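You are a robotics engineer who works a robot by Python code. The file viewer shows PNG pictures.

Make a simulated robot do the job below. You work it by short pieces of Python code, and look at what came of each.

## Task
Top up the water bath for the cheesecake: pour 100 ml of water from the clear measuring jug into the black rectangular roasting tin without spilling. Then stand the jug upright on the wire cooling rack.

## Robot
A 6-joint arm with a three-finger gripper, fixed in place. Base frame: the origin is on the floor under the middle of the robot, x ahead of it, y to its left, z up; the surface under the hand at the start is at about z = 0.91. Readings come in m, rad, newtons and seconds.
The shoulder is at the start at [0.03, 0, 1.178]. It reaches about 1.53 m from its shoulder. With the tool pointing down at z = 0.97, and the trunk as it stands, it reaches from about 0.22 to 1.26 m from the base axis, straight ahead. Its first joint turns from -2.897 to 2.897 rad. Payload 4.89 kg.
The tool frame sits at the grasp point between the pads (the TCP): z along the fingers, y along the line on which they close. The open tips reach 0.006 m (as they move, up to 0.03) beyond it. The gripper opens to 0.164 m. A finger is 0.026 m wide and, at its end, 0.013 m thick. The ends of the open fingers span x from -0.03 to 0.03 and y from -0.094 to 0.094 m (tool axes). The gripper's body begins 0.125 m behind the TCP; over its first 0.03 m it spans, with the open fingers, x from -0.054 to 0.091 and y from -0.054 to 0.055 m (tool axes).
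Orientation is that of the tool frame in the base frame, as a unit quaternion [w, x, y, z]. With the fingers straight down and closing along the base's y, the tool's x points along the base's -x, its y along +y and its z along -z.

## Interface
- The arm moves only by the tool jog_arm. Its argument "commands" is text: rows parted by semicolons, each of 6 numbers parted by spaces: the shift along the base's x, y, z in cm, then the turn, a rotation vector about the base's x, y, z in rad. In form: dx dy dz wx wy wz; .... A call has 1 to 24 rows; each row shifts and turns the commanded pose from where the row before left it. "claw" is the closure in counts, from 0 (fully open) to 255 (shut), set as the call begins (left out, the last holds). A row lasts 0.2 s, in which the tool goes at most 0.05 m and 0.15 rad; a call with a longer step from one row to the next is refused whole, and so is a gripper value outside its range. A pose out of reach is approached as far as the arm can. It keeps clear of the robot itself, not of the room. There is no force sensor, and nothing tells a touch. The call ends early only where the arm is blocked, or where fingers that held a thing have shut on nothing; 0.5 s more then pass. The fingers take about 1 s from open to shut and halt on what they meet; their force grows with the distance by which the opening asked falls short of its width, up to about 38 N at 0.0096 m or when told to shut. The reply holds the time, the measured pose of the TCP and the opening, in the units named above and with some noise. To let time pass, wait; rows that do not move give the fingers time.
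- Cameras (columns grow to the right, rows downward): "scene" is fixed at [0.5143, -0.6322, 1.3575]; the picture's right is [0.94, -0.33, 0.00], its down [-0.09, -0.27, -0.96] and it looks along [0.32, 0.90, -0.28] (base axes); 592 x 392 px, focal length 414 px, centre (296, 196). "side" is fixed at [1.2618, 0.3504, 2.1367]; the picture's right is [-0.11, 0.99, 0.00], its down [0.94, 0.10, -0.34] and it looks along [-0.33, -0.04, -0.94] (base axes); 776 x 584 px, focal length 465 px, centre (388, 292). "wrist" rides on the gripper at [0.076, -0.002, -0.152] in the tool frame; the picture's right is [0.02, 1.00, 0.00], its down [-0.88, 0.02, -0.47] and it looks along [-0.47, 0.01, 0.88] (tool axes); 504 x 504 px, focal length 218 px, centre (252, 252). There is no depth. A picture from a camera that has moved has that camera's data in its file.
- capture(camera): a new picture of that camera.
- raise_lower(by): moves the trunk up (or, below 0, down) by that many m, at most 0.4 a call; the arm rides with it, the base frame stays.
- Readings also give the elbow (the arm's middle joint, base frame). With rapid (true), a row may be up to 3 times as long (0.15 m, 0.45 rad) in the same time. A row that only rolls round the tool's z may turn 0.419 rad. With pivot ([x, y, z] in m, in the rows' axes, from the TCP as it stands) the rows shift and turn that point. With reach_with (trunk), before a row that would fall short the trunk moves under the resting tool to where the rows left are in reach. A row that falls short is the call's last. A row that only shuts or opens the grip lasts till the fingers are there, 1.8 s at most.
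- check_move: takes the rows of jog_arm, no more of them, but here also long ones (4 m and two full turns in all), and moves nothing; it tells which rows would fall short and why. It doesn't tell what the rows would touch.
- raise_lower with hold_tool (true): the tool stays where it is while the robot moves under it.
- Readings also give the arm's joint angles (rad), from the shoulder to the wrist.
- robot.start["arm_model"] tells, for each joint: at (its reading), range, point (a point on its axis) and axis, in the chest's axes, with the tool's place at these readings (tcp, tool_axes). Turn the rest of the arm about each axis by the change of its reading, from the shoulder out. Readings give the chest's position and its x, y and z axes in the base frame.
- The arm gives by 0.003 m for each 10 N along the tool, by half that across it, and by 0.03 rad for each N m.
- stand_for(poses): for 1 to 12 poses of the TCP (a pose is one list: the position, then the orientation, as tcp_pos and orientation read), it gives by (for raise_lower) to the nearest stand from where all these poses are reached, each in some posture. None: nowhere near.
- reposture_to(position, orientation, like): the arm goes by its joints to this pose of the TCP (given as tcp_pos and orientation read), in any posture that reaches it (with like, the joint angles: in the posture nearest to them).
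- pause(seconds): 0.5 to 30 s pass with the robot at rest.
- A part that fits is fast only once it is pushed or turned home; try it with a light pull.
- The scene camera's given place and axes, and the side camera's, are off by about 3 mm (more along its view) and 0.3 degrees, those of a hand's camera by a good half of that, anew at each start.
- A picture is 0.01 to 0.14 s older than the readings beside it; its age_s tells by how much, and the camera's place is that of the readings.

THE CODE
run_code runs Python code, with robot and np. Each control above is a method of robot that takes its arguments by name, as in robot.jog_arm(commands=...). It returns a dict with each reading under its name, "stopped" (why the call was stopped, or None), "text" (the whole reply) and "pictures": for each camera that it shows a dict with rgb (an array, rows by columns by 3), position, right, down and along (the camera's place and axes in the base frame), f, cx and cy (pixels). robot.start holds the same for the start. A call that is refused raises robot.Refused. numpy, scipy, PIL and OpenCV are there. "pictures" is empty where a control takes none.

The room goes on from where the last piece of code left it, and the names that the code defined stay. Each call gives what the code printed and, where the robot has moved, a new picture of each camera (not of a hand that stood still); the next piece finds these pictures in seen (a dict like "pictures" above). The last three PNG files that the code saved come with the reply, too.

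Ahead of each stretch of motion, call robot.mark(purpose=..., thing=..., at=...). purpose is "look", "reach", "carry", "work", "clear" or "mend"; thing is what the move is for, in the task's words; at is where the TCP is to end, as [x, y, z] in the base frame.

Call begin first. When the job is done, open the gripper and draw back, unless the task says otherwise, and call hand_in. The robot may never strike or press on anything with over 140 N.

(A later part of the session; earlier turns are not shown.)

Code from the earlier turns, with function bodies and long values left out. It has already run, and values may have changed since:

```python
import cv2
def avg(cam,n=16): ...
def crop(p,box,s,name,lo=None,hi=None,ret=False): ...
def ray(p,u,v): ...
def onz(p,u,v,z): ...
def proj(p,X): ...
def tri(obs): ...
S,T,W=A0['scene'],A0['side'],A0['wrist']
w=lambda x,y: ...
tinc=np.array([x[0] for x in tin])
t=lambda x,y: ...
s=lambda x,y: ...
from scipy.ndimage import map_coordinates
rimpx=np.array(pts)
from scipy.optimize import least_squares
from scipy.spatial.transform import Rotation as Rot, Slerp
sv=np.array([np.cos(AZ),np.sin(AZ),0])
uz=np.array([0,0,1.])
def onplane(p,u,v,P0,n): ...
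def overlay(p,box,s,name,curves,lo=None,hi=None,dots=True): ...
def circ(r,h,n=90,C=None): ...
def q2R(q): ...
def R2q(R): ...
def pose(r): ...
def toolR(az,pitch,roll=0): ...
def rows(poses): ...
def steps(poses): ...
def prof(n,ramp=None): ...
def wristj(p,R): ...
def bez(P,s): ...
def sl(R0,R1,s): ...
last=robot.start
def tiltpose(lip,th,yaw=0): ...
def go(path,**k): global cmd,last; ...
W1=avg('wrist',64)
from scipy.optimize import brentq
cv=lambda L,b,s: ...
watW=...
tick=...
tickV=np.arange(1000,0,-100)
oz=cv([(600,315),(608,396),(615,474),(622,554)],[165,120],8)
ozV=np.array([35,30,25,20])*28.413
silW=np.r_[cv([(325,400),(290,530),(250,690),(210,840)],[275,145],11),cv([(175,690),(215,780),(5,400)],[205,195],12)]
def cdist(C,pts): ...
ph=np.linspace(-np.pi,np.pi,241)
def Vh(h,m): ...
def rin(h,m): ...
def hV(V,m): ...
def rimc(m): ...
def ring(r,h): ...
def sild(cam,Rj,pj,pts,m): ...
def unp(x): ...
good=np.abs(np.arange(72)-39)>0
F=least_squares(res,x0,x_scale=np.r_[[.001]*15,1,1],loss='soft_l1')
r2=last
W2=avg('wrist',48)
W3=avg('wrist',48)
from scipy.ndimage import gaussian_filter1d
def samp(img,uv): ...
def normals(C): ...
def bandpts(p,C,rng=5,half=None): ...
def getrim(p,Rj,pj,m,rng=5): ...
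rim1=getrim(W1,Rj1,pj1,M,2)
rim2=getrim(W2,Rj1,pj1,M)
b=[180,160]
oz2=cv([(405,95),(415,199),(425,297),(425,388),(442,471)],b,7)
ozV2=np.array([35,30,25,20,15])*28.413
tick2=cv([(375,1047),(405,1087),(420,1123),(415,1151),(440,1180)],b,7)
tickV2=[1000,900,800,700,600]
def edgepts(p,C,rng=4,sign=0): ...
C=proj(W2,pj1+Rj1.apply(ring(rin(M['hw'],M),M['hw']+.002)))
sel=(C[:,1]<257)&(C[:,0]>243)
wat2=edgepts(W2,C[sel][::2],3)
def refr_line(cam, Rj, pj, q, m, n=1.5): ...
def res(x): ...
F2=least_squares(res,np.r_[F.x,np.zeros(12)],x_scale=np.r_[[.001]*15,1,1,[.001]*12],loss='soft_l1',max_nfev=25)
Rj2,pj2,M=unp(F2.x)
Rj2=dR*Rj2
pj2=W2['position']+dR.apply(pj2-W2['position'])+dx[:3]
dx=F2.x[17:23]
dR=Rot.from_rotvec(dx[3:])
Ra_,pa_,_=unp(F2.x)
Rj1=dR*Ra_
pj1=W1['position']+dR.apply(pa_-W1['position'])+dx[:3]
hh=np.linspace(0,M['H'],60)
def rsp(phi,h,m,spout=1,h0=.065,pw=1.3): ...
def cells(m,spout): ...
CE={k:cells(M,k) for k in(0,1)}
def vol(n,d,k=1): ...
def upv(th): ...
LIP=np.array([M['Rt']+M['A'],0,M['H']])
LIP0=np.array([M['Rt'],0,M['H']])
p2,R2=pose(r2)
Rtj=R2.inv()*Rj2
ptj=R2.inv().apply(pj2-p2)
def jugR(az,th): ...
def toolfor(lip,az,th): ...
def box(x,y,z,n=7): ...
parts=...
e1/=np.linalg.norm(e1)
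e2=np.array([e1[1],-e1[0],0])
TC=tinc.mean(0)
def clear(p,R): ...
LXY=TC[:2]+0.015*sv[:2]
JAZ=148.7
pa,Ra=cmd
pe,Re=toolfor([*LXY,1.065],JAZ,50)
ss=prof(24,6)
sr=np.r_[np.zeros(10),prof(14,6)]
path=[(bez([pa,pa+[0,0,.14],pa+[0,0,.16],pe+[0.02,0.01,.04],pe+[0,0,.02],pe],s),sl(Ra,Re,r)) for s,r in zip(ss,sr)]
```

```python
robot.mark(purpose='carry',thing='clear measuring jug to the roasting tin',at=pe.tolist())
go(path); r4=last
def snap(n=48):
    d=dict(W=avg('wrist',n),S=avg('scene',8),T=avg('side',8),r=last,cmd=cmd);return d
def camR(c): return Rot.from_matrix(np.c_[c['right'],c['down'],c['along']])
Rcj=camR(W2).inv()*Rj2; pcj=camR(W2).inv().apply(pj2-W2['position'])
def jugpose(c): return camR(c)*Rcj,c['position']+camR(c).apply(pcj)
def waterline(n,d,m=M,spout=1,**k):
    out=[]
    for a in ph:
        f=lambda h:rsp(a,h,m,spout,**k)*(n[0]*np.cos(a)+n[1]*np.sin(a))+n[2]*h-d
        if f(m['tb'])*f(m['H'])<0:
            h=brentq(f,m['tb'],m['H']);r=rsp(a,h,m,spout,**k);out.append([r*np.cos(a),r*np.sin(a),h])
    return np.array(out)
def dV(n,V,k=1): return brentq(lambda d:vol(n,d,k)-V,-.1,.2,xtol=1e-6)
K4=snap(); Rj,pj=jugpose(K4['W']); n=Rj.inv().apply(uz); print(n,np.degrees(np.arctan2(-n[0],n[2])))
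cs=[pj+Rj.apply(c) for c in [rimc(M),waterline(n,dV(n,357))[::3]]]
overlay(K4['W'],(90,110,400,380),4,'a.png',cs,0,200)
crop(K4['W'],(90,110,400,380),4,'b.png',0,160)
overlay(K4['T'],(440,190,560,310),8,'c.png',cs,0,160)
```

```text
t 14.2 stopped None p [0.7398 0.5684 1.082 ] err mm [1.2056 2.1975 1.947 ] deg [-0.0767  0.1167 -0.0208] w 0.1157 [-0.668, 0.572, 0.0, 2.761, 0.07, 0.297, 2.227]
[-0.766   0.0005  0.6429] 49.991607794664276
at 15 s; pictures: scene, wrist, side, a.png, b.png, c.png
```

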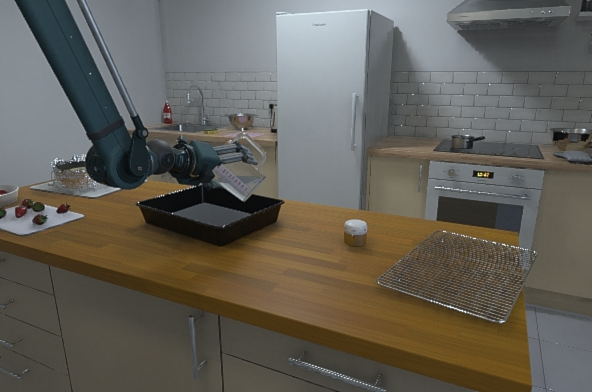

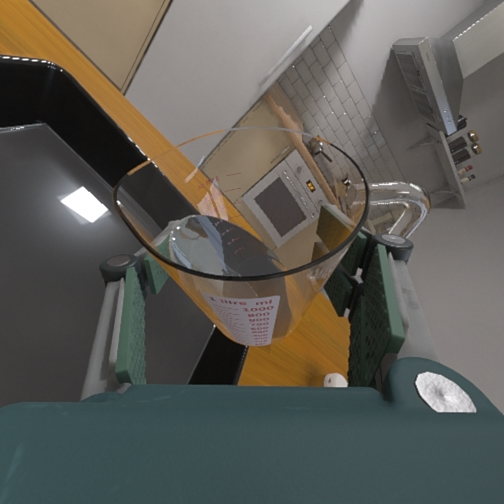

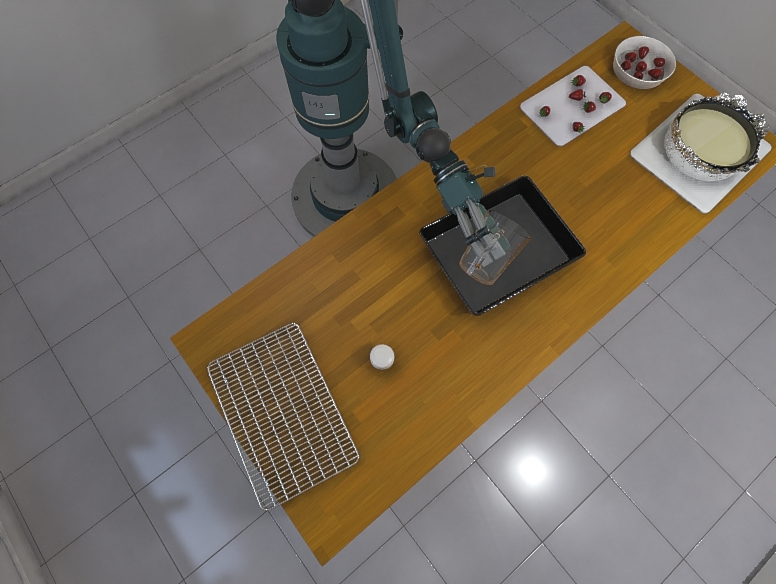

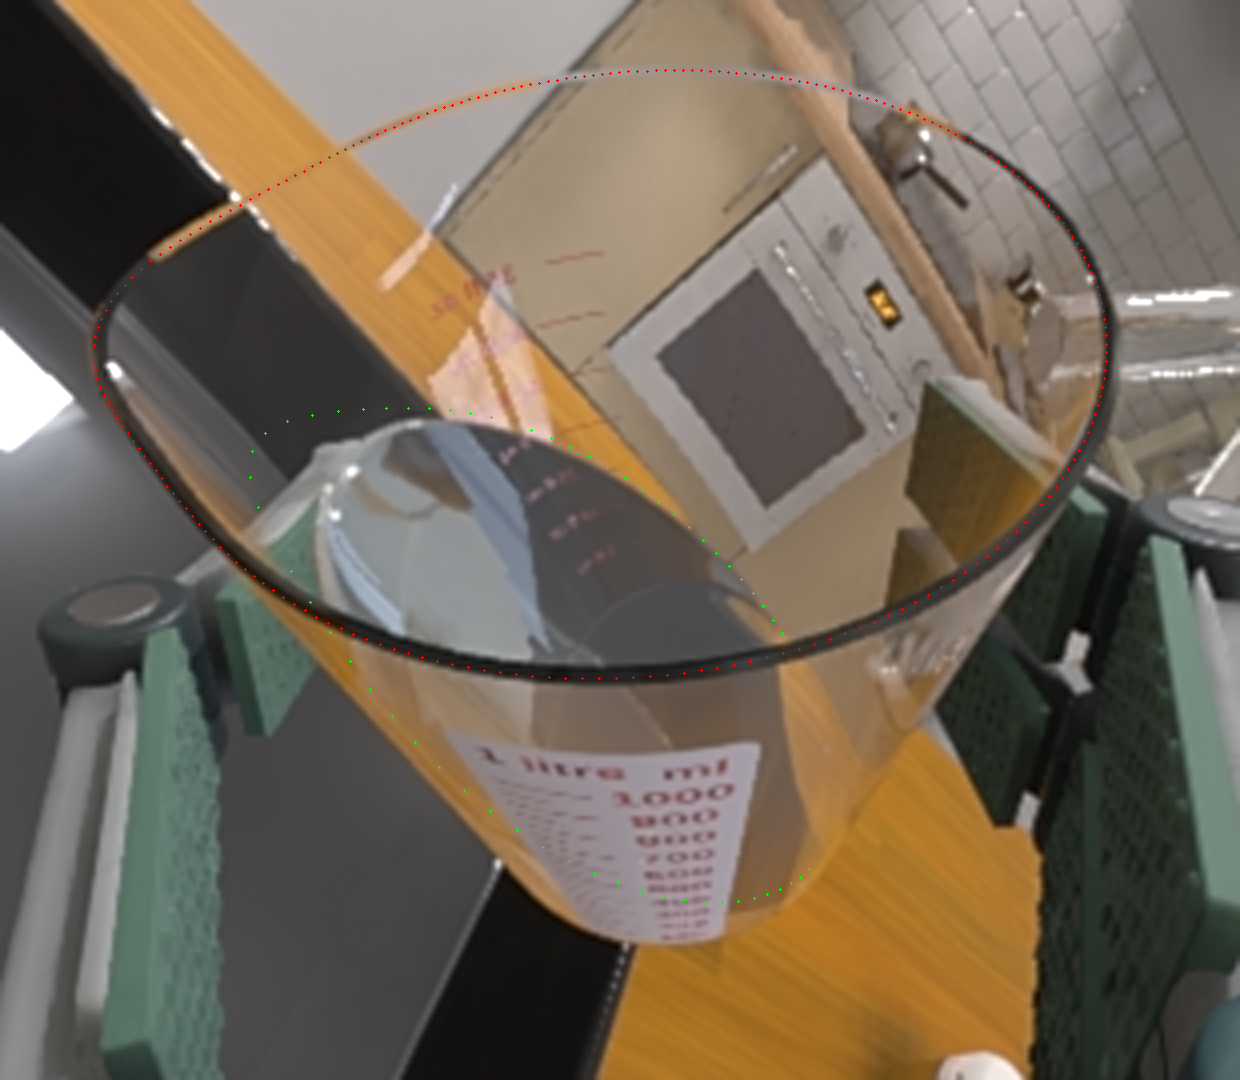

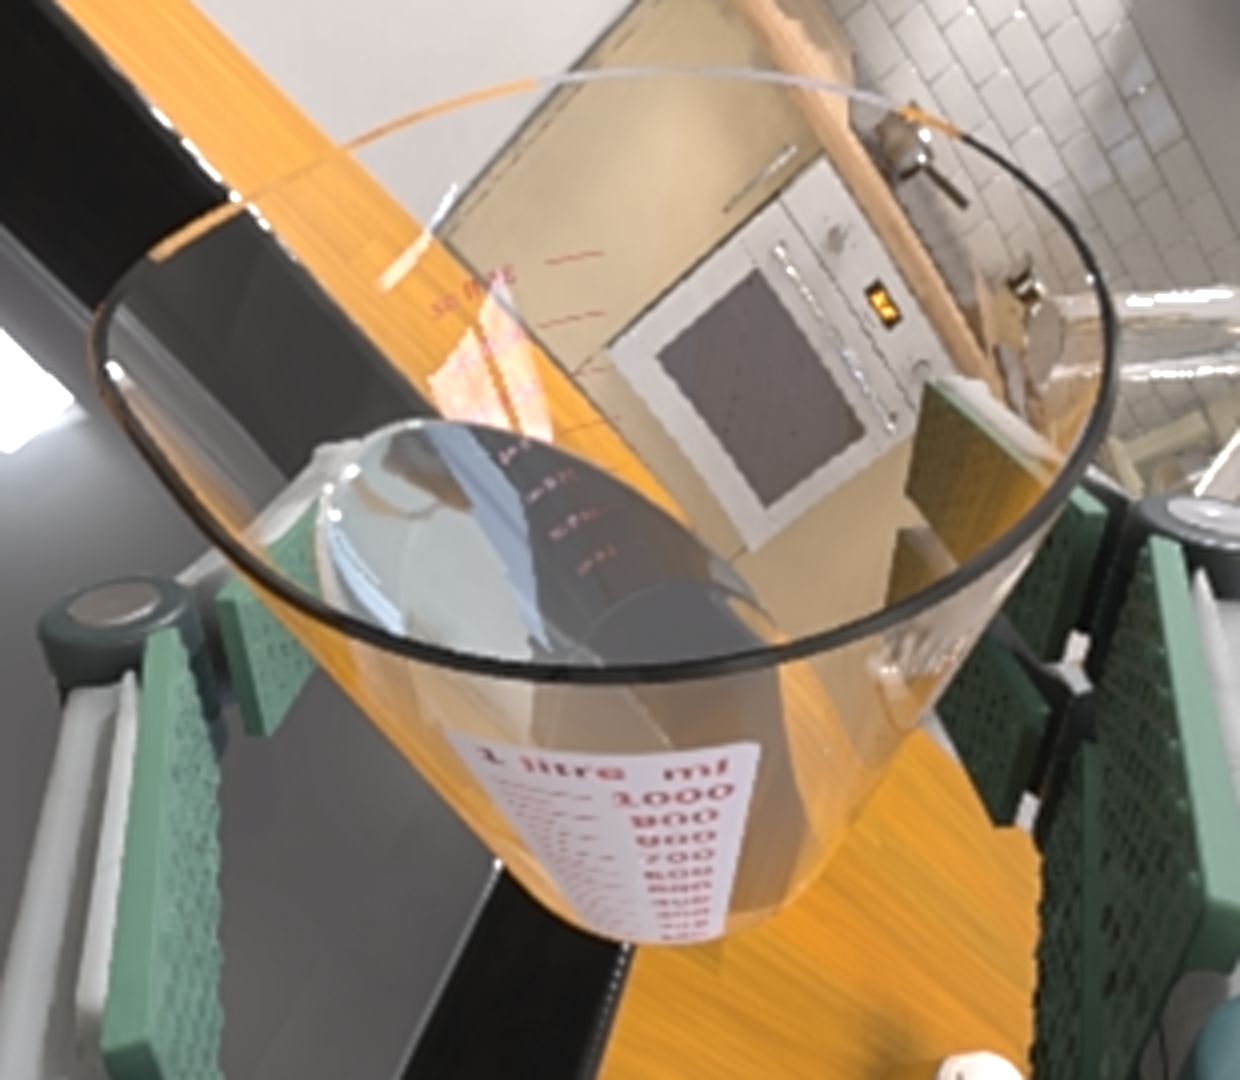

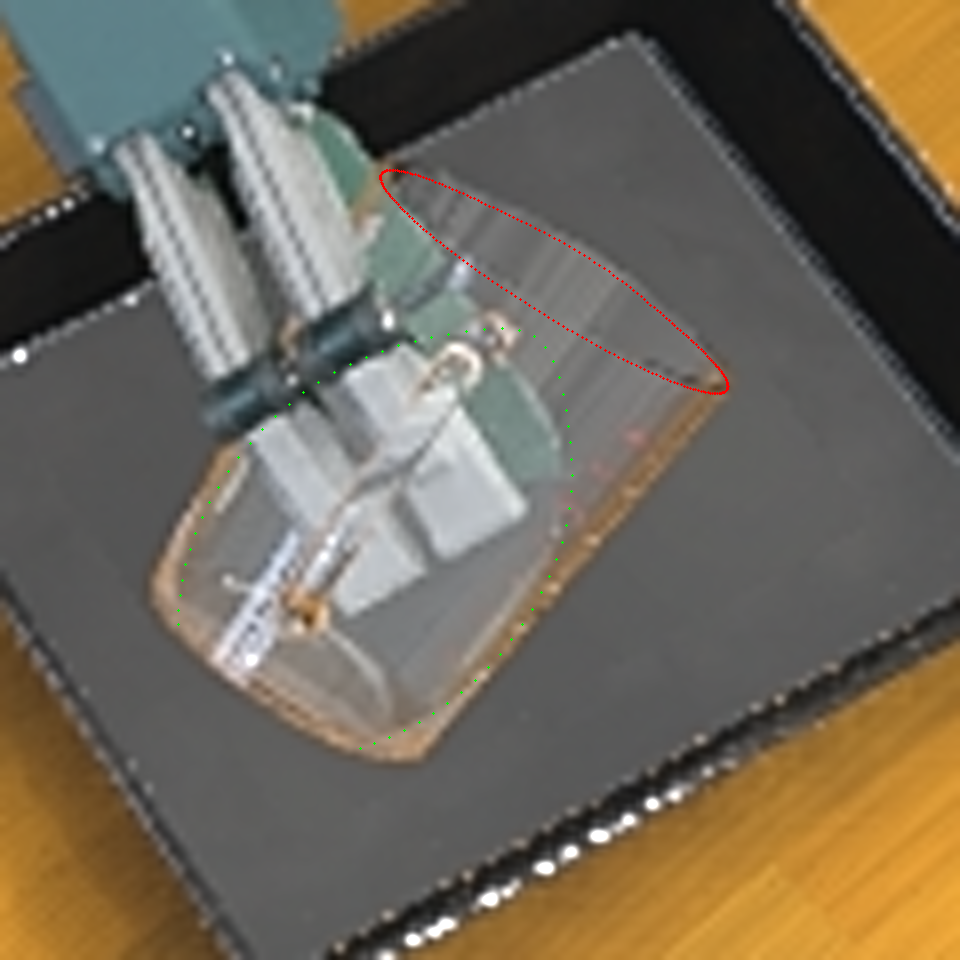

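```python
def subshift(A,B,box,r=4):
    a=A[box[1]:box[3],box[0]:box[2]];yy,xx=np.mgrid[box[1]:box[3],box[0]:box[2]]
    a=(a-a.mean())/a.std()
    def f(s):
        b=map_coordinates(B,[yy+s[1],xx+s[0]],order=3,prefilter=False);return ((b-b.mean())/b.std()-a).ravel()
    c=min(((f((i,j))**2).sum(),i,j) for i in range(-r,r+1) for j in range(-r,r+1))
    return least_squares(f,np.array(c[1:])+.01).x
def hit_outer(c,Rj,pj,q):
    o=Rj.inv().apply(c['position']-pj);d=Rj.inv().apply(ray(c,*q));X=o+np.linspace(.03,.3,5000)[:,None]*d
    return X[np.argmax(np.hypot(X[:,0],X[:,1])<rin(X[:,2],M)+M['w'])]
boxes=[(215,299,245,309),(248,300,276,318),(250,325,271,343)]
bX=[hit_outer(W2,Rj2,pj2,((b[0]+b[2])/2,(b[1]+b[3])/2)) for b in boxes]
def inhand(c):
    Rj,pj=jugpose(c);rp=getrim(c,Rj,pj,M,3)
    tg=np.array([np.array([(b[0]+b[2])/2,(b[1]+b[3])/2])+subshift(W2['rgb'][...,1],c['rgb'][...,1],b) for b in boxes])
    cc=np.array([0,0,.1])
    def P_(x): R=Rj*Rot.from_rotvec(x[3:]);return R,pj+Rj.apply(cc+x[:3])-R.apply(cc)
    def f(x):
        R,p=P_(x);return np.r_[cdist(proj(c,p+R.apply(rimc(M))),rp)/.3,((proj(c,p+R.apply(bX))-tg)/.1).ravel()]
    F=least_squares(f,np.zeros(6),x_scale=.001,loss='cauchy');print('slip mm',F.x[:3]*1e3,'deg',np.degrees(F.x[3:]),np.median(abs(F.fun)))
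    return P_(F.x)
def backcone(c,Rj,pj,q):
    o=Rj.inv().apply(c['position']-pj);d=Rj.inv().apply(ray(c,*q));k=(M['Rt']-M['Rb'])/M['H'];r0=M['Rb']
    a=d[0]**2+d[1]**2-(k*d[2])**2;bb=o[0]*d[0]+o[1]*d[1]-k*d[2]*(r0+k*o[2]);cc=o[0]**2+o[1]**2-(r0+k*o[2])**2
    return o+d*(-bb+np.sqrt(max(bb*bb-a*cc,0)))/a
def measure(K,V,name='a.png',rng=3):
    c=K['W']
    if 'J' not in K: K['J']=inhand(c)
    Rj,pj=K['J'];n=Rj.inv().apply(uz);print('tilt',np.degrees(np.arctan2(-n[0],n[2])),'side',np.degrees(n[1]))
    X=waterline(n,dV(n,V,0),spout=0);C=proj(c,pj+Rj.apply(X));rc=proj(c,pj+Rj.apply(rimc(M))).astype(np.float32)
    ok=np.array([cv2.pointPolygonTest(rc,(float(u),float(v)),True)>6 for u,v in C])
    E=edgepts(c,C,rng)[ok];Y=np.array([backcone(c,Rj,pj,q) for q in E]);K['Y']=Y
    ds=np.linspace((Y@n).min(),(Y@n).max(),8);vs=[vol(n,d,0) for d in ds]
    print([(int(np.degrees(np.arctan2(y[1],y[0]))),int(np.interp(y@n,ds,vs))) for y in Y[::3]])
    d=np.median(Y@n);print('V',vol(n,d,0),'head over rim mm',(d-n@LIP0)*1e3,'over spout',(d-n@LIP)*1e3)
    overlay(c,(105,150,315,310),6,name,[pj+Rj.apply(z) for z in [rimc(M),waterline(n,d,spout=0)[::2],Y[::2]]],0,200)
measure(K4,357)
K2=dict(W=W2);measure(K2,357,'b.png')
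K3=dict(W=W3);measure(K3,357,'b.png')
```

```text
slip mm [-0.4071 -0.1959  0.0415] deg [ 0.0261 -0.3921 -0.1804] 0.34198762076238143
tilt 49.5994214999643 side -0.09165934784317463
[(-131, 320), (-128, 352), (-123, 337), (-119, 356), (-115, 358), (-110, 354), (-105, 338), (-100, 335), (-96, 336), (-92, 337), (-87, 333), (-82, 334), (-78, 333), (-73, 333), (-69, 330), (-64, 328), (-60, 332), (-55, 333), (-51, 331), (-46, 332), (-42, 334), (-38, 342), (-33, 336), (-29, 339), (-25, 339), (-20, 338), (-16, 339), (-12, 355), (-6, 377), (-1, 379), (0, 341), (4, 342), (9, 348), (15, 357), (20, 366)]
V 338.4425526749931 head over rim mm -23.88108228072673 over spout -15.095754039433661
slip mm [ 0.0088 -0.0088 -0.008 ] deg [ 0.0105 -0.0408  0.0024] 0.2520271997697119
tilt -0.04152505265901417 side -0.08685887360938621
[(-162, 367), (-158, 367), (-153, 363), (-148, 363), (-144, 361), (-139, 361), (-135, 359), (-130, 361), (-126, 359), (-121, 356), (-116, 356), (-112, 356), (-107, 356), (-103, 358), (-99, 358), (-94, 355), (-89, 356), (-85, 359), (-80, 358), (-76, 361), (-71, 361), (-67, 335), (-63, 336), (-58, 336), (-54, 338), (-49, 339), (-45, 336), (-41, 335), (-36, 333), (-32, 334), (-28, 332), (-23, 330), (-19, 331), (-13, 362)]
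V 356.8598930703987 head over rim mm -101.92472530314296 over spout -101.93308629013995
slip mm [-0.4551 -0.1946  0.0185] deg [ 0.0184 -0.3509 -0.1838] 0.27259129741393145
tilt 0.015137912620042234 side 0.004379569712457721
[(-162, 371), (-158, 374), (-153, 373), (-149, 371), (-144, 369), (-139, 369), (-135, 369), (-130, 366), (-126, 365), (-121, 363), (-117, 363), (-112, 362), (-108, 361), (-103, 362), (-99, 360), (-94, 362), (-89, 357), (-85, 357), (-80, 360), (-76, 336), (-72, 335), (-67, 335), (-63, 336), (-58, 337), (-54, 334), (-50, 335), (-45, 334), (-41, 332), (-36, 331), (-32, 329), (-28, 325), (-24, 323), (-18, 353), (-13, 354)]
V 358.1751123938527 head over rim mm -101.76865645945286 over spout -101.76560846704469
at 15 s; pictures: a.png, b.png
```

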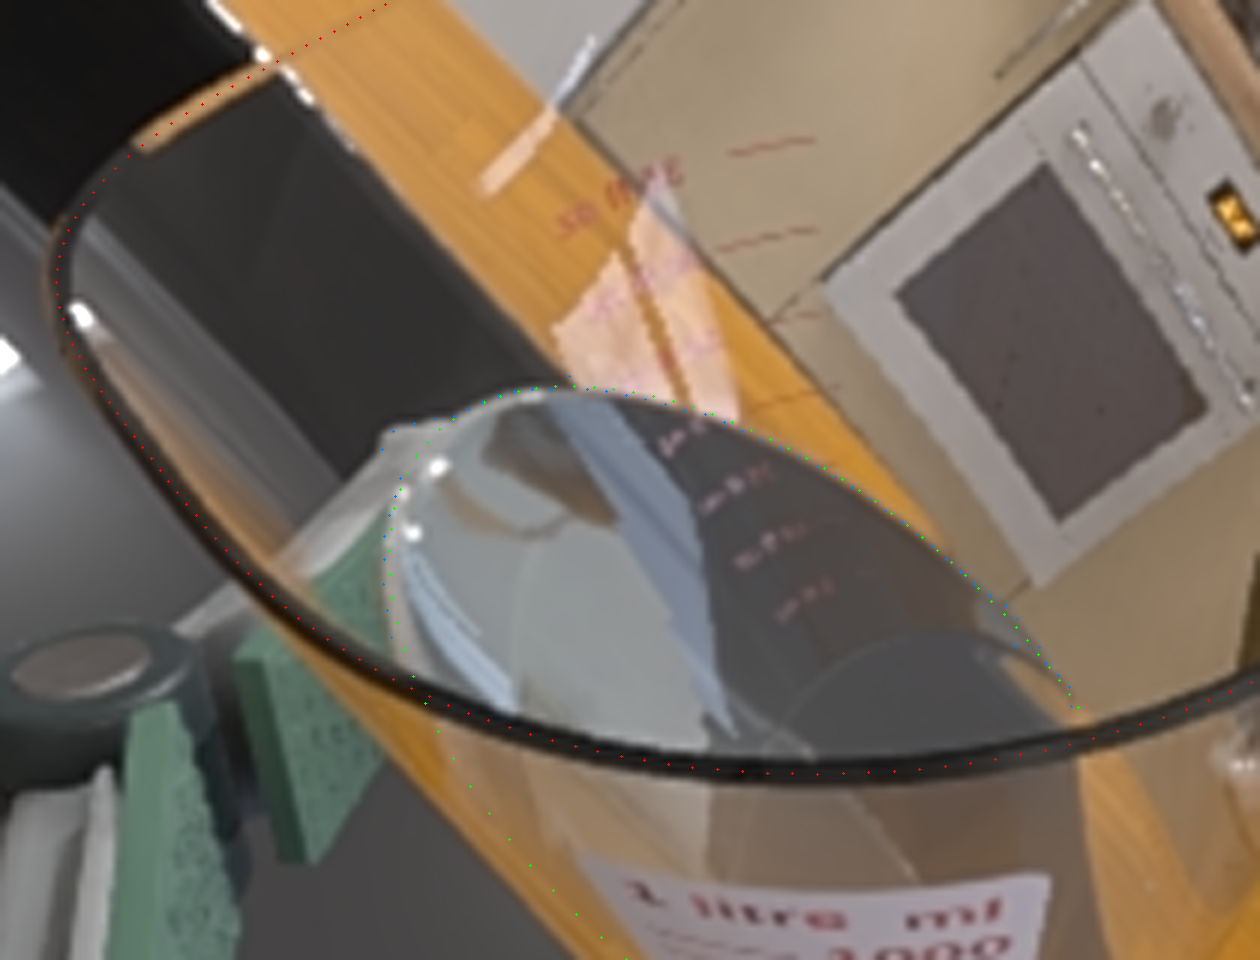

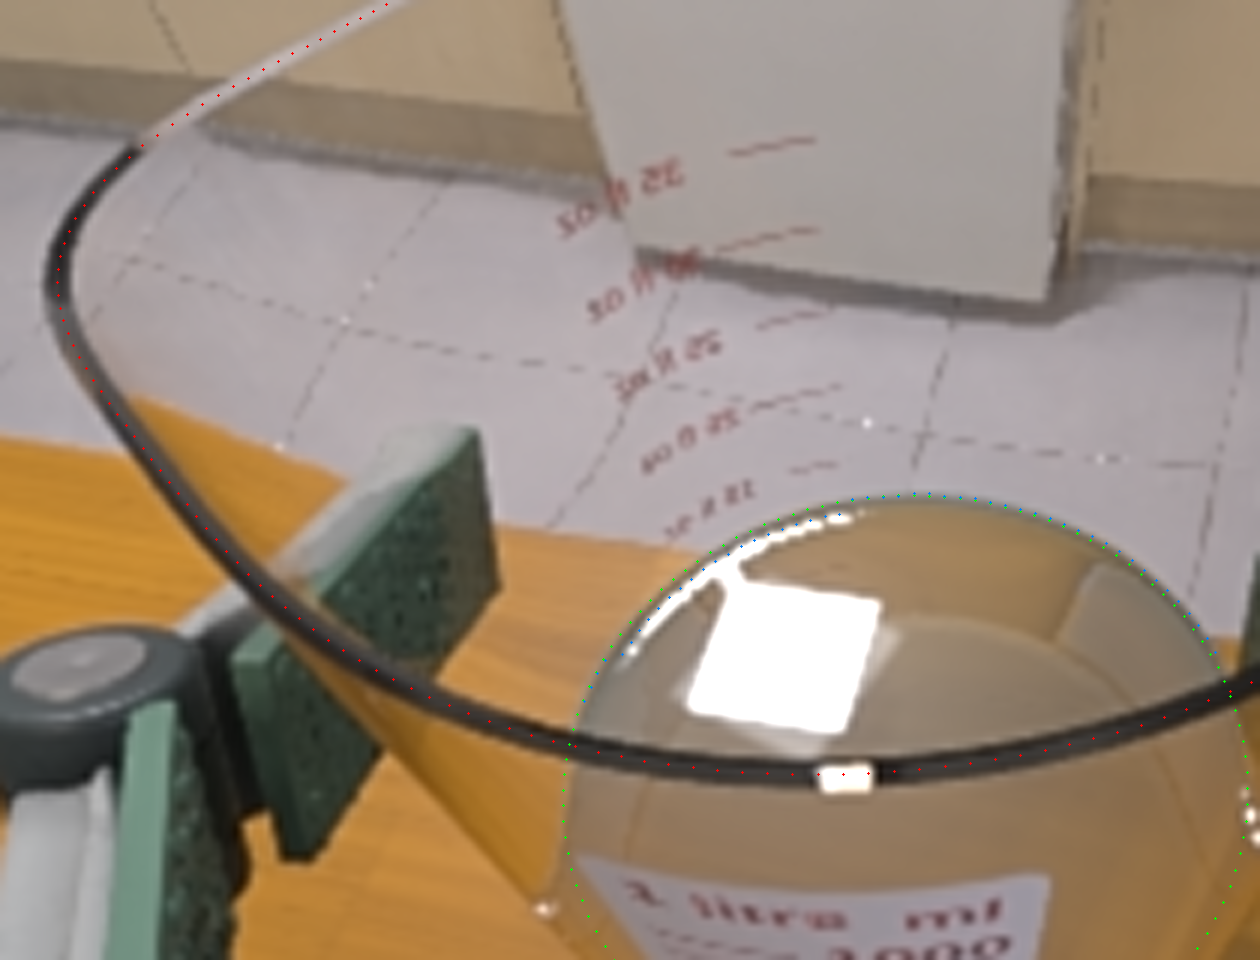

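```python
def lipz(th): return float(np.interp(th,[50,61,66,72],[1.065,1.036,1.027,1.022]))
TH=50.
def tilt_to(th,n,hold=0,ramp=None):
    global TH
    path=[toolfor([*LXY,lipz(a)],JAZ,a) for a in TH+(th-TH)*prof(n,ramp)];path+= [path[-1]]*hold
    print(clear(*path[-1]))
    robot.mark(purpose='work',thing='pour 100 ml of water from the measuring jug into the roasting tin',at=path[-1][0].tolist())
    go(path);TH=th
tilt_to(60.9,12,0,4)
Q5=last['pictures']
K5=snap(); measure(K5,335)
crop(Q5['wrist'],(0,100,320,380),4,'b.png',0,180)
```

```text
{'f1': 0.016, 'f1t': 0.016, 'f2': 0.116, 'body': 0.042, 'cam': 0.126, 'jug': 0.003}
t 17.6 stopped None p [0.7355 0.5699 1.0691] err mm [0.7767 1.3438 0.404 ] deg [-0.0919  0.1587  0.0573] w 0.1157 [-0.698, 0.628, 0.0, 2.827, -0.236, 0.237, 2.358]
slip mm [-0.4097 -0.219   0.0071] deg [ 0.0189 -0.3934 -0.1966] 0.34662858160675164
tilt 60.41331926792208 side -0.09906146390900981
[(-107, 273), (-105, 318), (-101, 321), (-96, 321), (-92, 326), (-87, 323), (-83, 323), (-78, 324), (-75, 346), (-69, 320), (-64, 319), (-60, 319), (-55, 319), (-53, 344), (-46, 318), (-42, 319), (-37, 318), (-35, 345), (-28, 323), (-24, 321), (-19, 320), (-16, 340), (-11, 327), (-7, 326), (-3, 326), (3, 347), (8, 352), (7, 314), (16, 349), (20, 343), (19, 290)]
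V 323.2027712774343 head over rim mm -5.583294809505288 over spout 4.44886096445483
Traceback (most recent call last):
  File "code18", line 13, in <module>
    crop(Q5['wrist'],(0,100,320,380),4,'b.png',0,180)
         ~~^^^^^^^^^
KeyError: 'wrist'
at 20 s; pictures: scene, wrist, side, a.png
```

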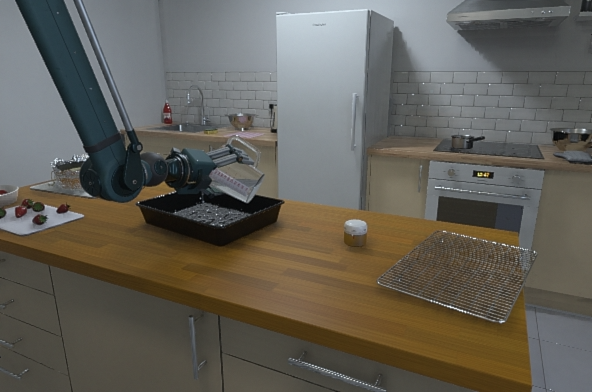

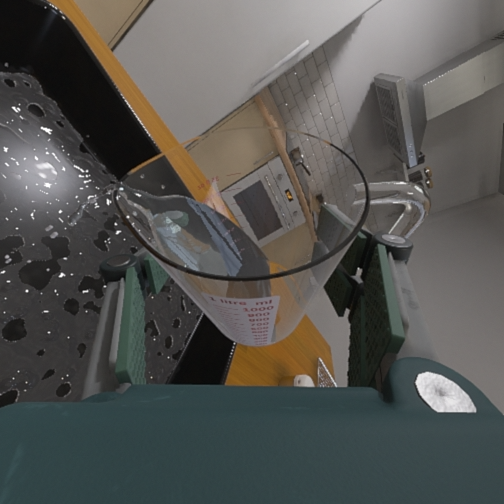

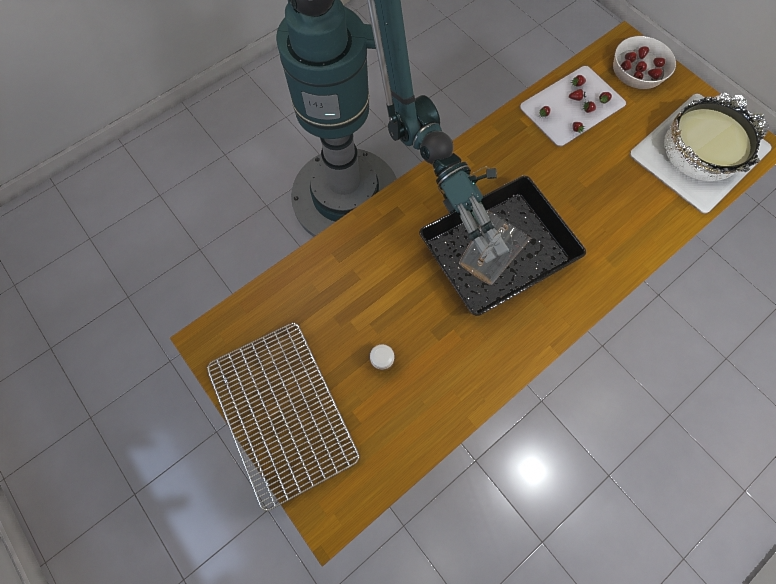

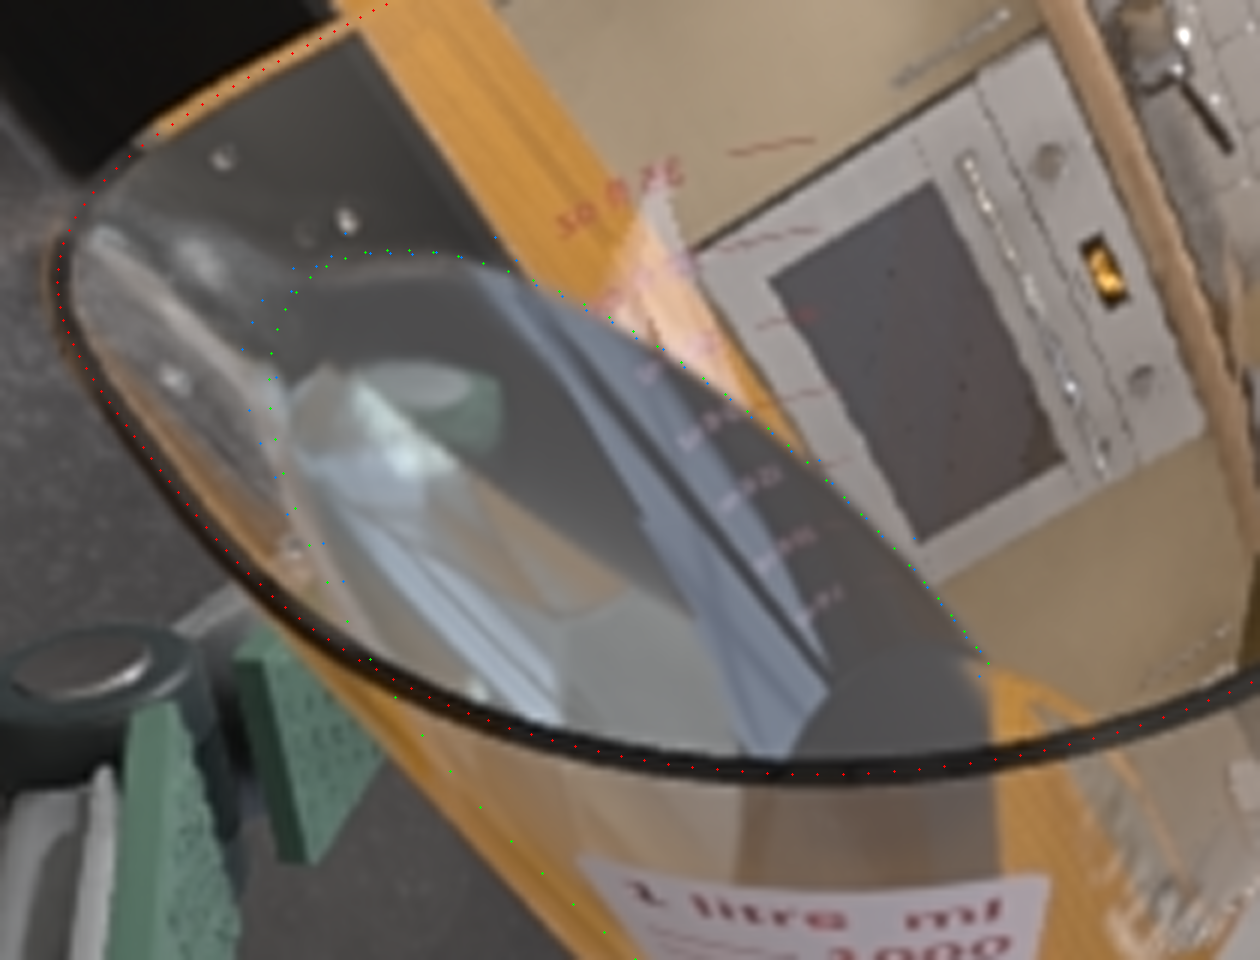

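```python
Rcj,pcj=camR(K4['W']).inv()*K4['J'][0],camR(K4['W']).inv().apply(K4['J'][1]-K4['W']['position'])
K5b=dict(W=dict(seen['wrist']));K5b['W']['rgb']=K5b['W']['rgb'].astype(float);K5b['J']=jugpose(K5b['W'])
K6=dict(W=avg('wrist',12));K6['J']=jugpose(K6['W'])
measure(K5b,305,'a.png');measure(K6,300,'b.png')
crop(K6['W'],(0,100,320,380),4,'c.png',0,180)
```

```text
tilt 60.414621603961365 side -0.08136872398207845
[(-104, 252), (-103, 308), (-99, 310), (-95, 313), (-90, 313), (-85, 312), (-81, 316), (-77, 319), (-72, 311), (-68, 312), (-63, 311), (-58, 311), (-54, 306), (-49, 305), (-45, 309), (-38, 283), (-35, 304), (-31, 308), (-27, 307), (-22, 307), (-18, 306), (-13, 309), (-8, 316), (-3, 314), (-1, 297), (6, 315), (8, 299), (16, 334), (21, 338), (19, 277)]
V 310.3139268399659 head over rim mm -6.561493954080131 over spout 3.4707961649264787
tilt 60.421598599713754 side -0.08203171137478026
[(-103, 243), (-102, 305), (-97, 307), (-92, 299), (-88, 308), (-84, 304), (-79, 307), (-75, 308), (-70, 299), (-66, 302), (-61, 304), (-57, 305), (-52, 302), (-48, 300), (-43, 298), (-37, 285), (-34, 303), (-30, 301), (-25, 303), (-21, 302), (-16, 300), (-11, 300), (-6, 310), (-1, 312), (0, 289), (7, 309), (11, 305), (16, 312), (21, 323), (27, 335)]
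V 303.0507076357255 head over rim mm -7.111479365824323 over spout 2.921504093314856
at 24 s; pictures: a.png, b.png, c.png
```

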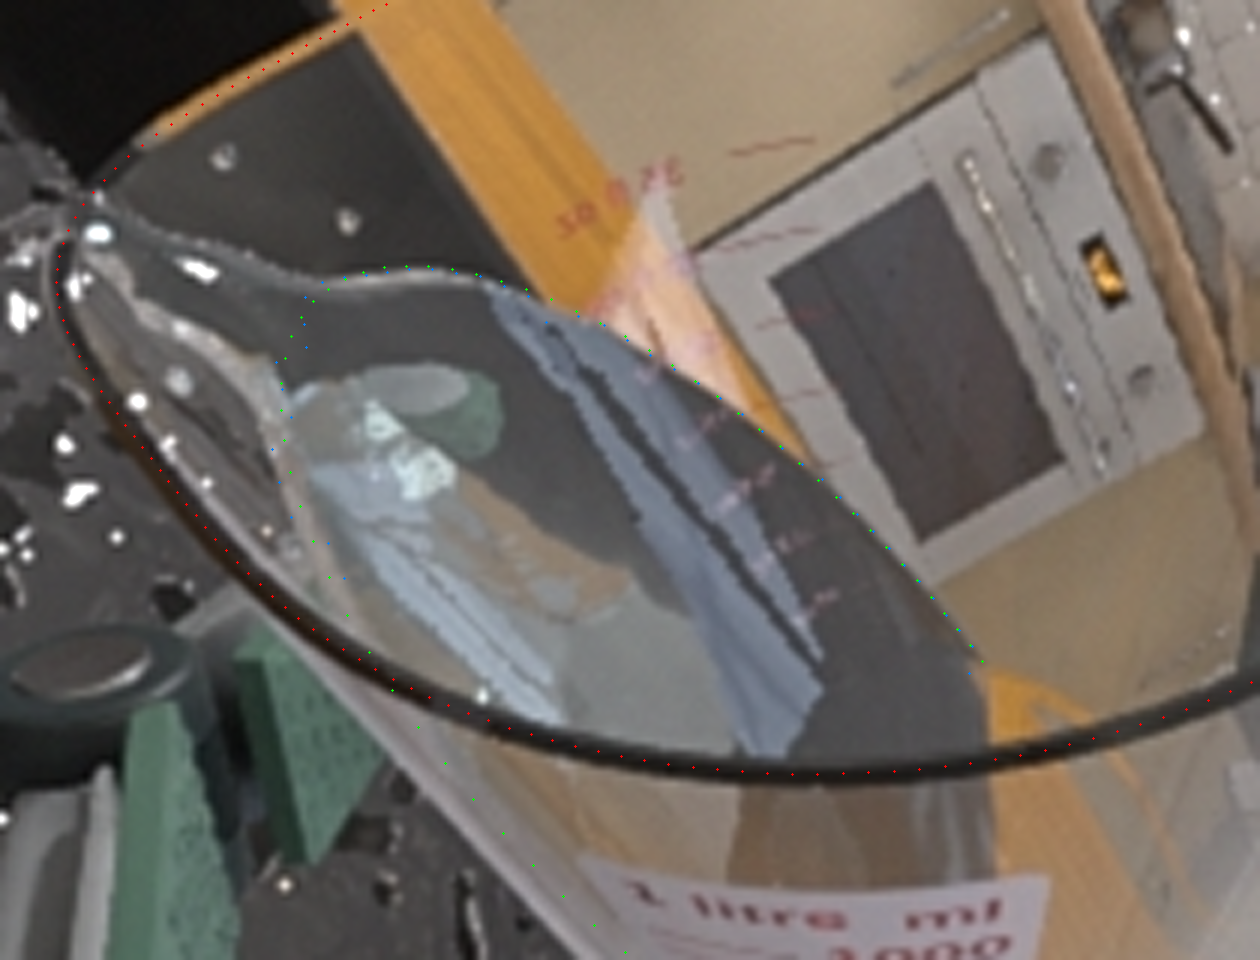

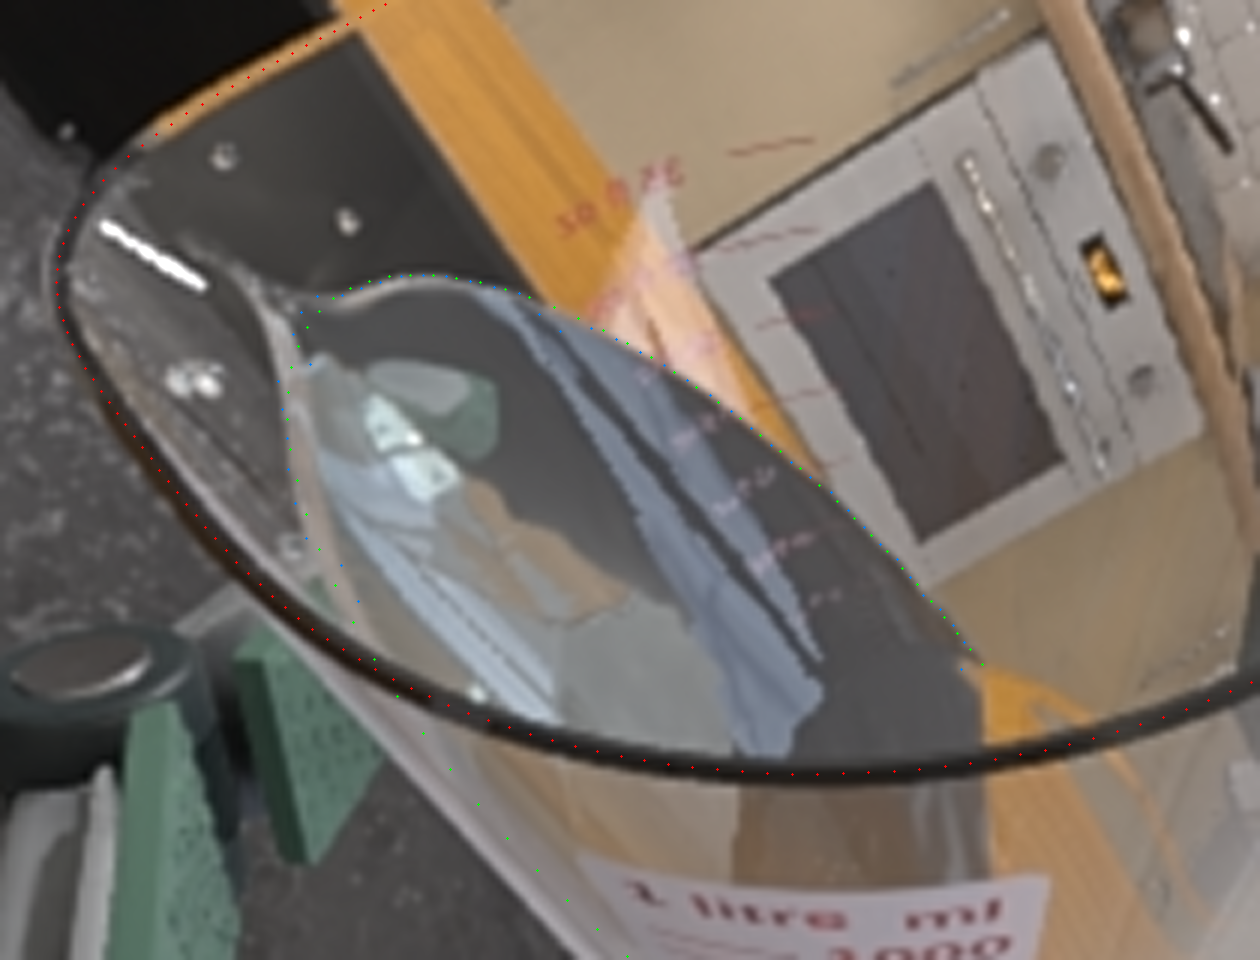

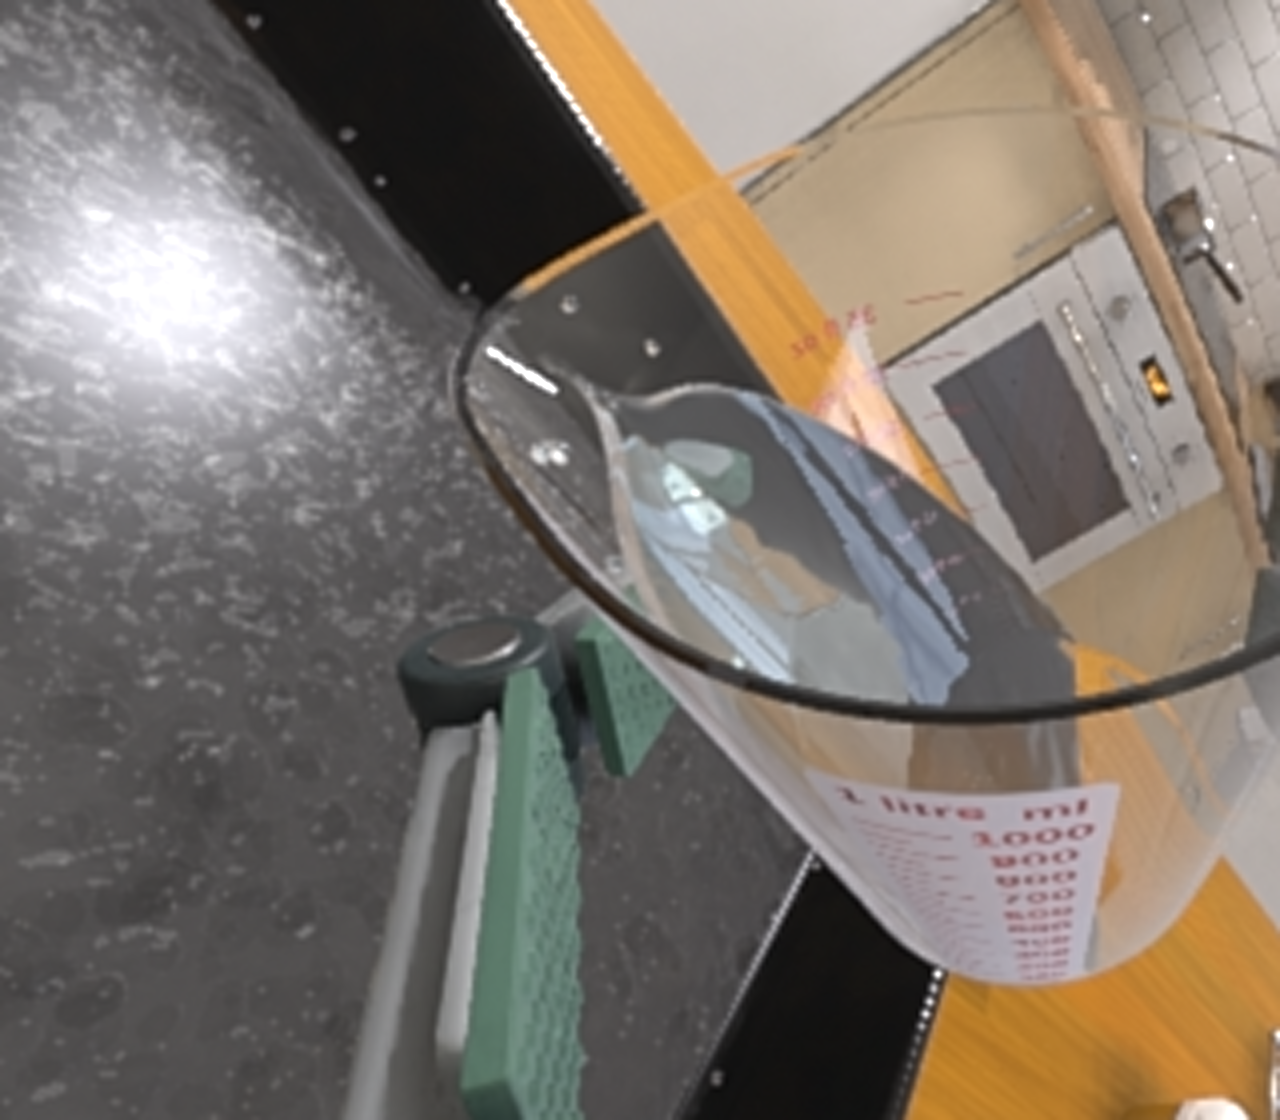

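```python
tilt_to(63.8,5,15)
K7=dict(W=avg('wrist',6));K7['J']=jugpose(K7['W'])
measure(K7,243,'a.png')
K8=dict(W=avg('wrist',12));K8['J']=jugpose(K8['W'])
measure(K8,240,'b.png')
```

```text
{'f1': 0.013, 'f1t': 0.014, 'f2': 0.118, 'body': 0.04, 'cam': 0.12, 'jug': 0.005}
t 28.0 stopped None p [0.735  0.5704 1.0682] err mm [1.7759 0.9322 0.3559] deg [-0.024   0.0008  0.0155] w 0.1157 [-0.703, 0.641, 0.0, 2.841, -0.325, 0.22, 2.4]
tilt 63.41706964832303 side -0.19734364341917496
[(-97, 260), (-93, 268), (-89, 273), (-84, 268), (-79, 268), (-75, 269), (-70, 269), (-66, 266), (-61, 265), (-57, 264), (-52, 265), (-48, 262), (-43, 261), (-39, 259), (-34, 255), (-29, 254), (-25, 254), (-20, 251), (-15, 253), (-10, 252), (-6, 242), (-1, 241), (1, 235), (7, 243), (15, 266), (20, 275), (19, 227)]
V 262.18851128035766 head over rim mm -5.232789346763033 over spout 5.084014080325714
tilt 63.41706964832303 side -0.19734364341917496
[(-97, 255), (-92, 261), (-88, 262), (-84, 262), (-79, 262), (-75, 261), (-70, 261), (-66, 259), (-61, 258), (-57, 259), (-52, 258), (-48, 258), (-43, 254), (-38, 252), (-34, 251), (-29, 250), (-25, 251), (-20, 251), (-15, 250), (-10, 244), (-5, 249), (-2, 236), (2, 237), (7, 241), (11, 234), (20, 272), (19, 230)]
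V 254.64051971306307 head over rim mm -5.8443438574443 over spout 4.472459569644447
at 29 s; pictures: scene, wrist, side, a.png, b.png
```

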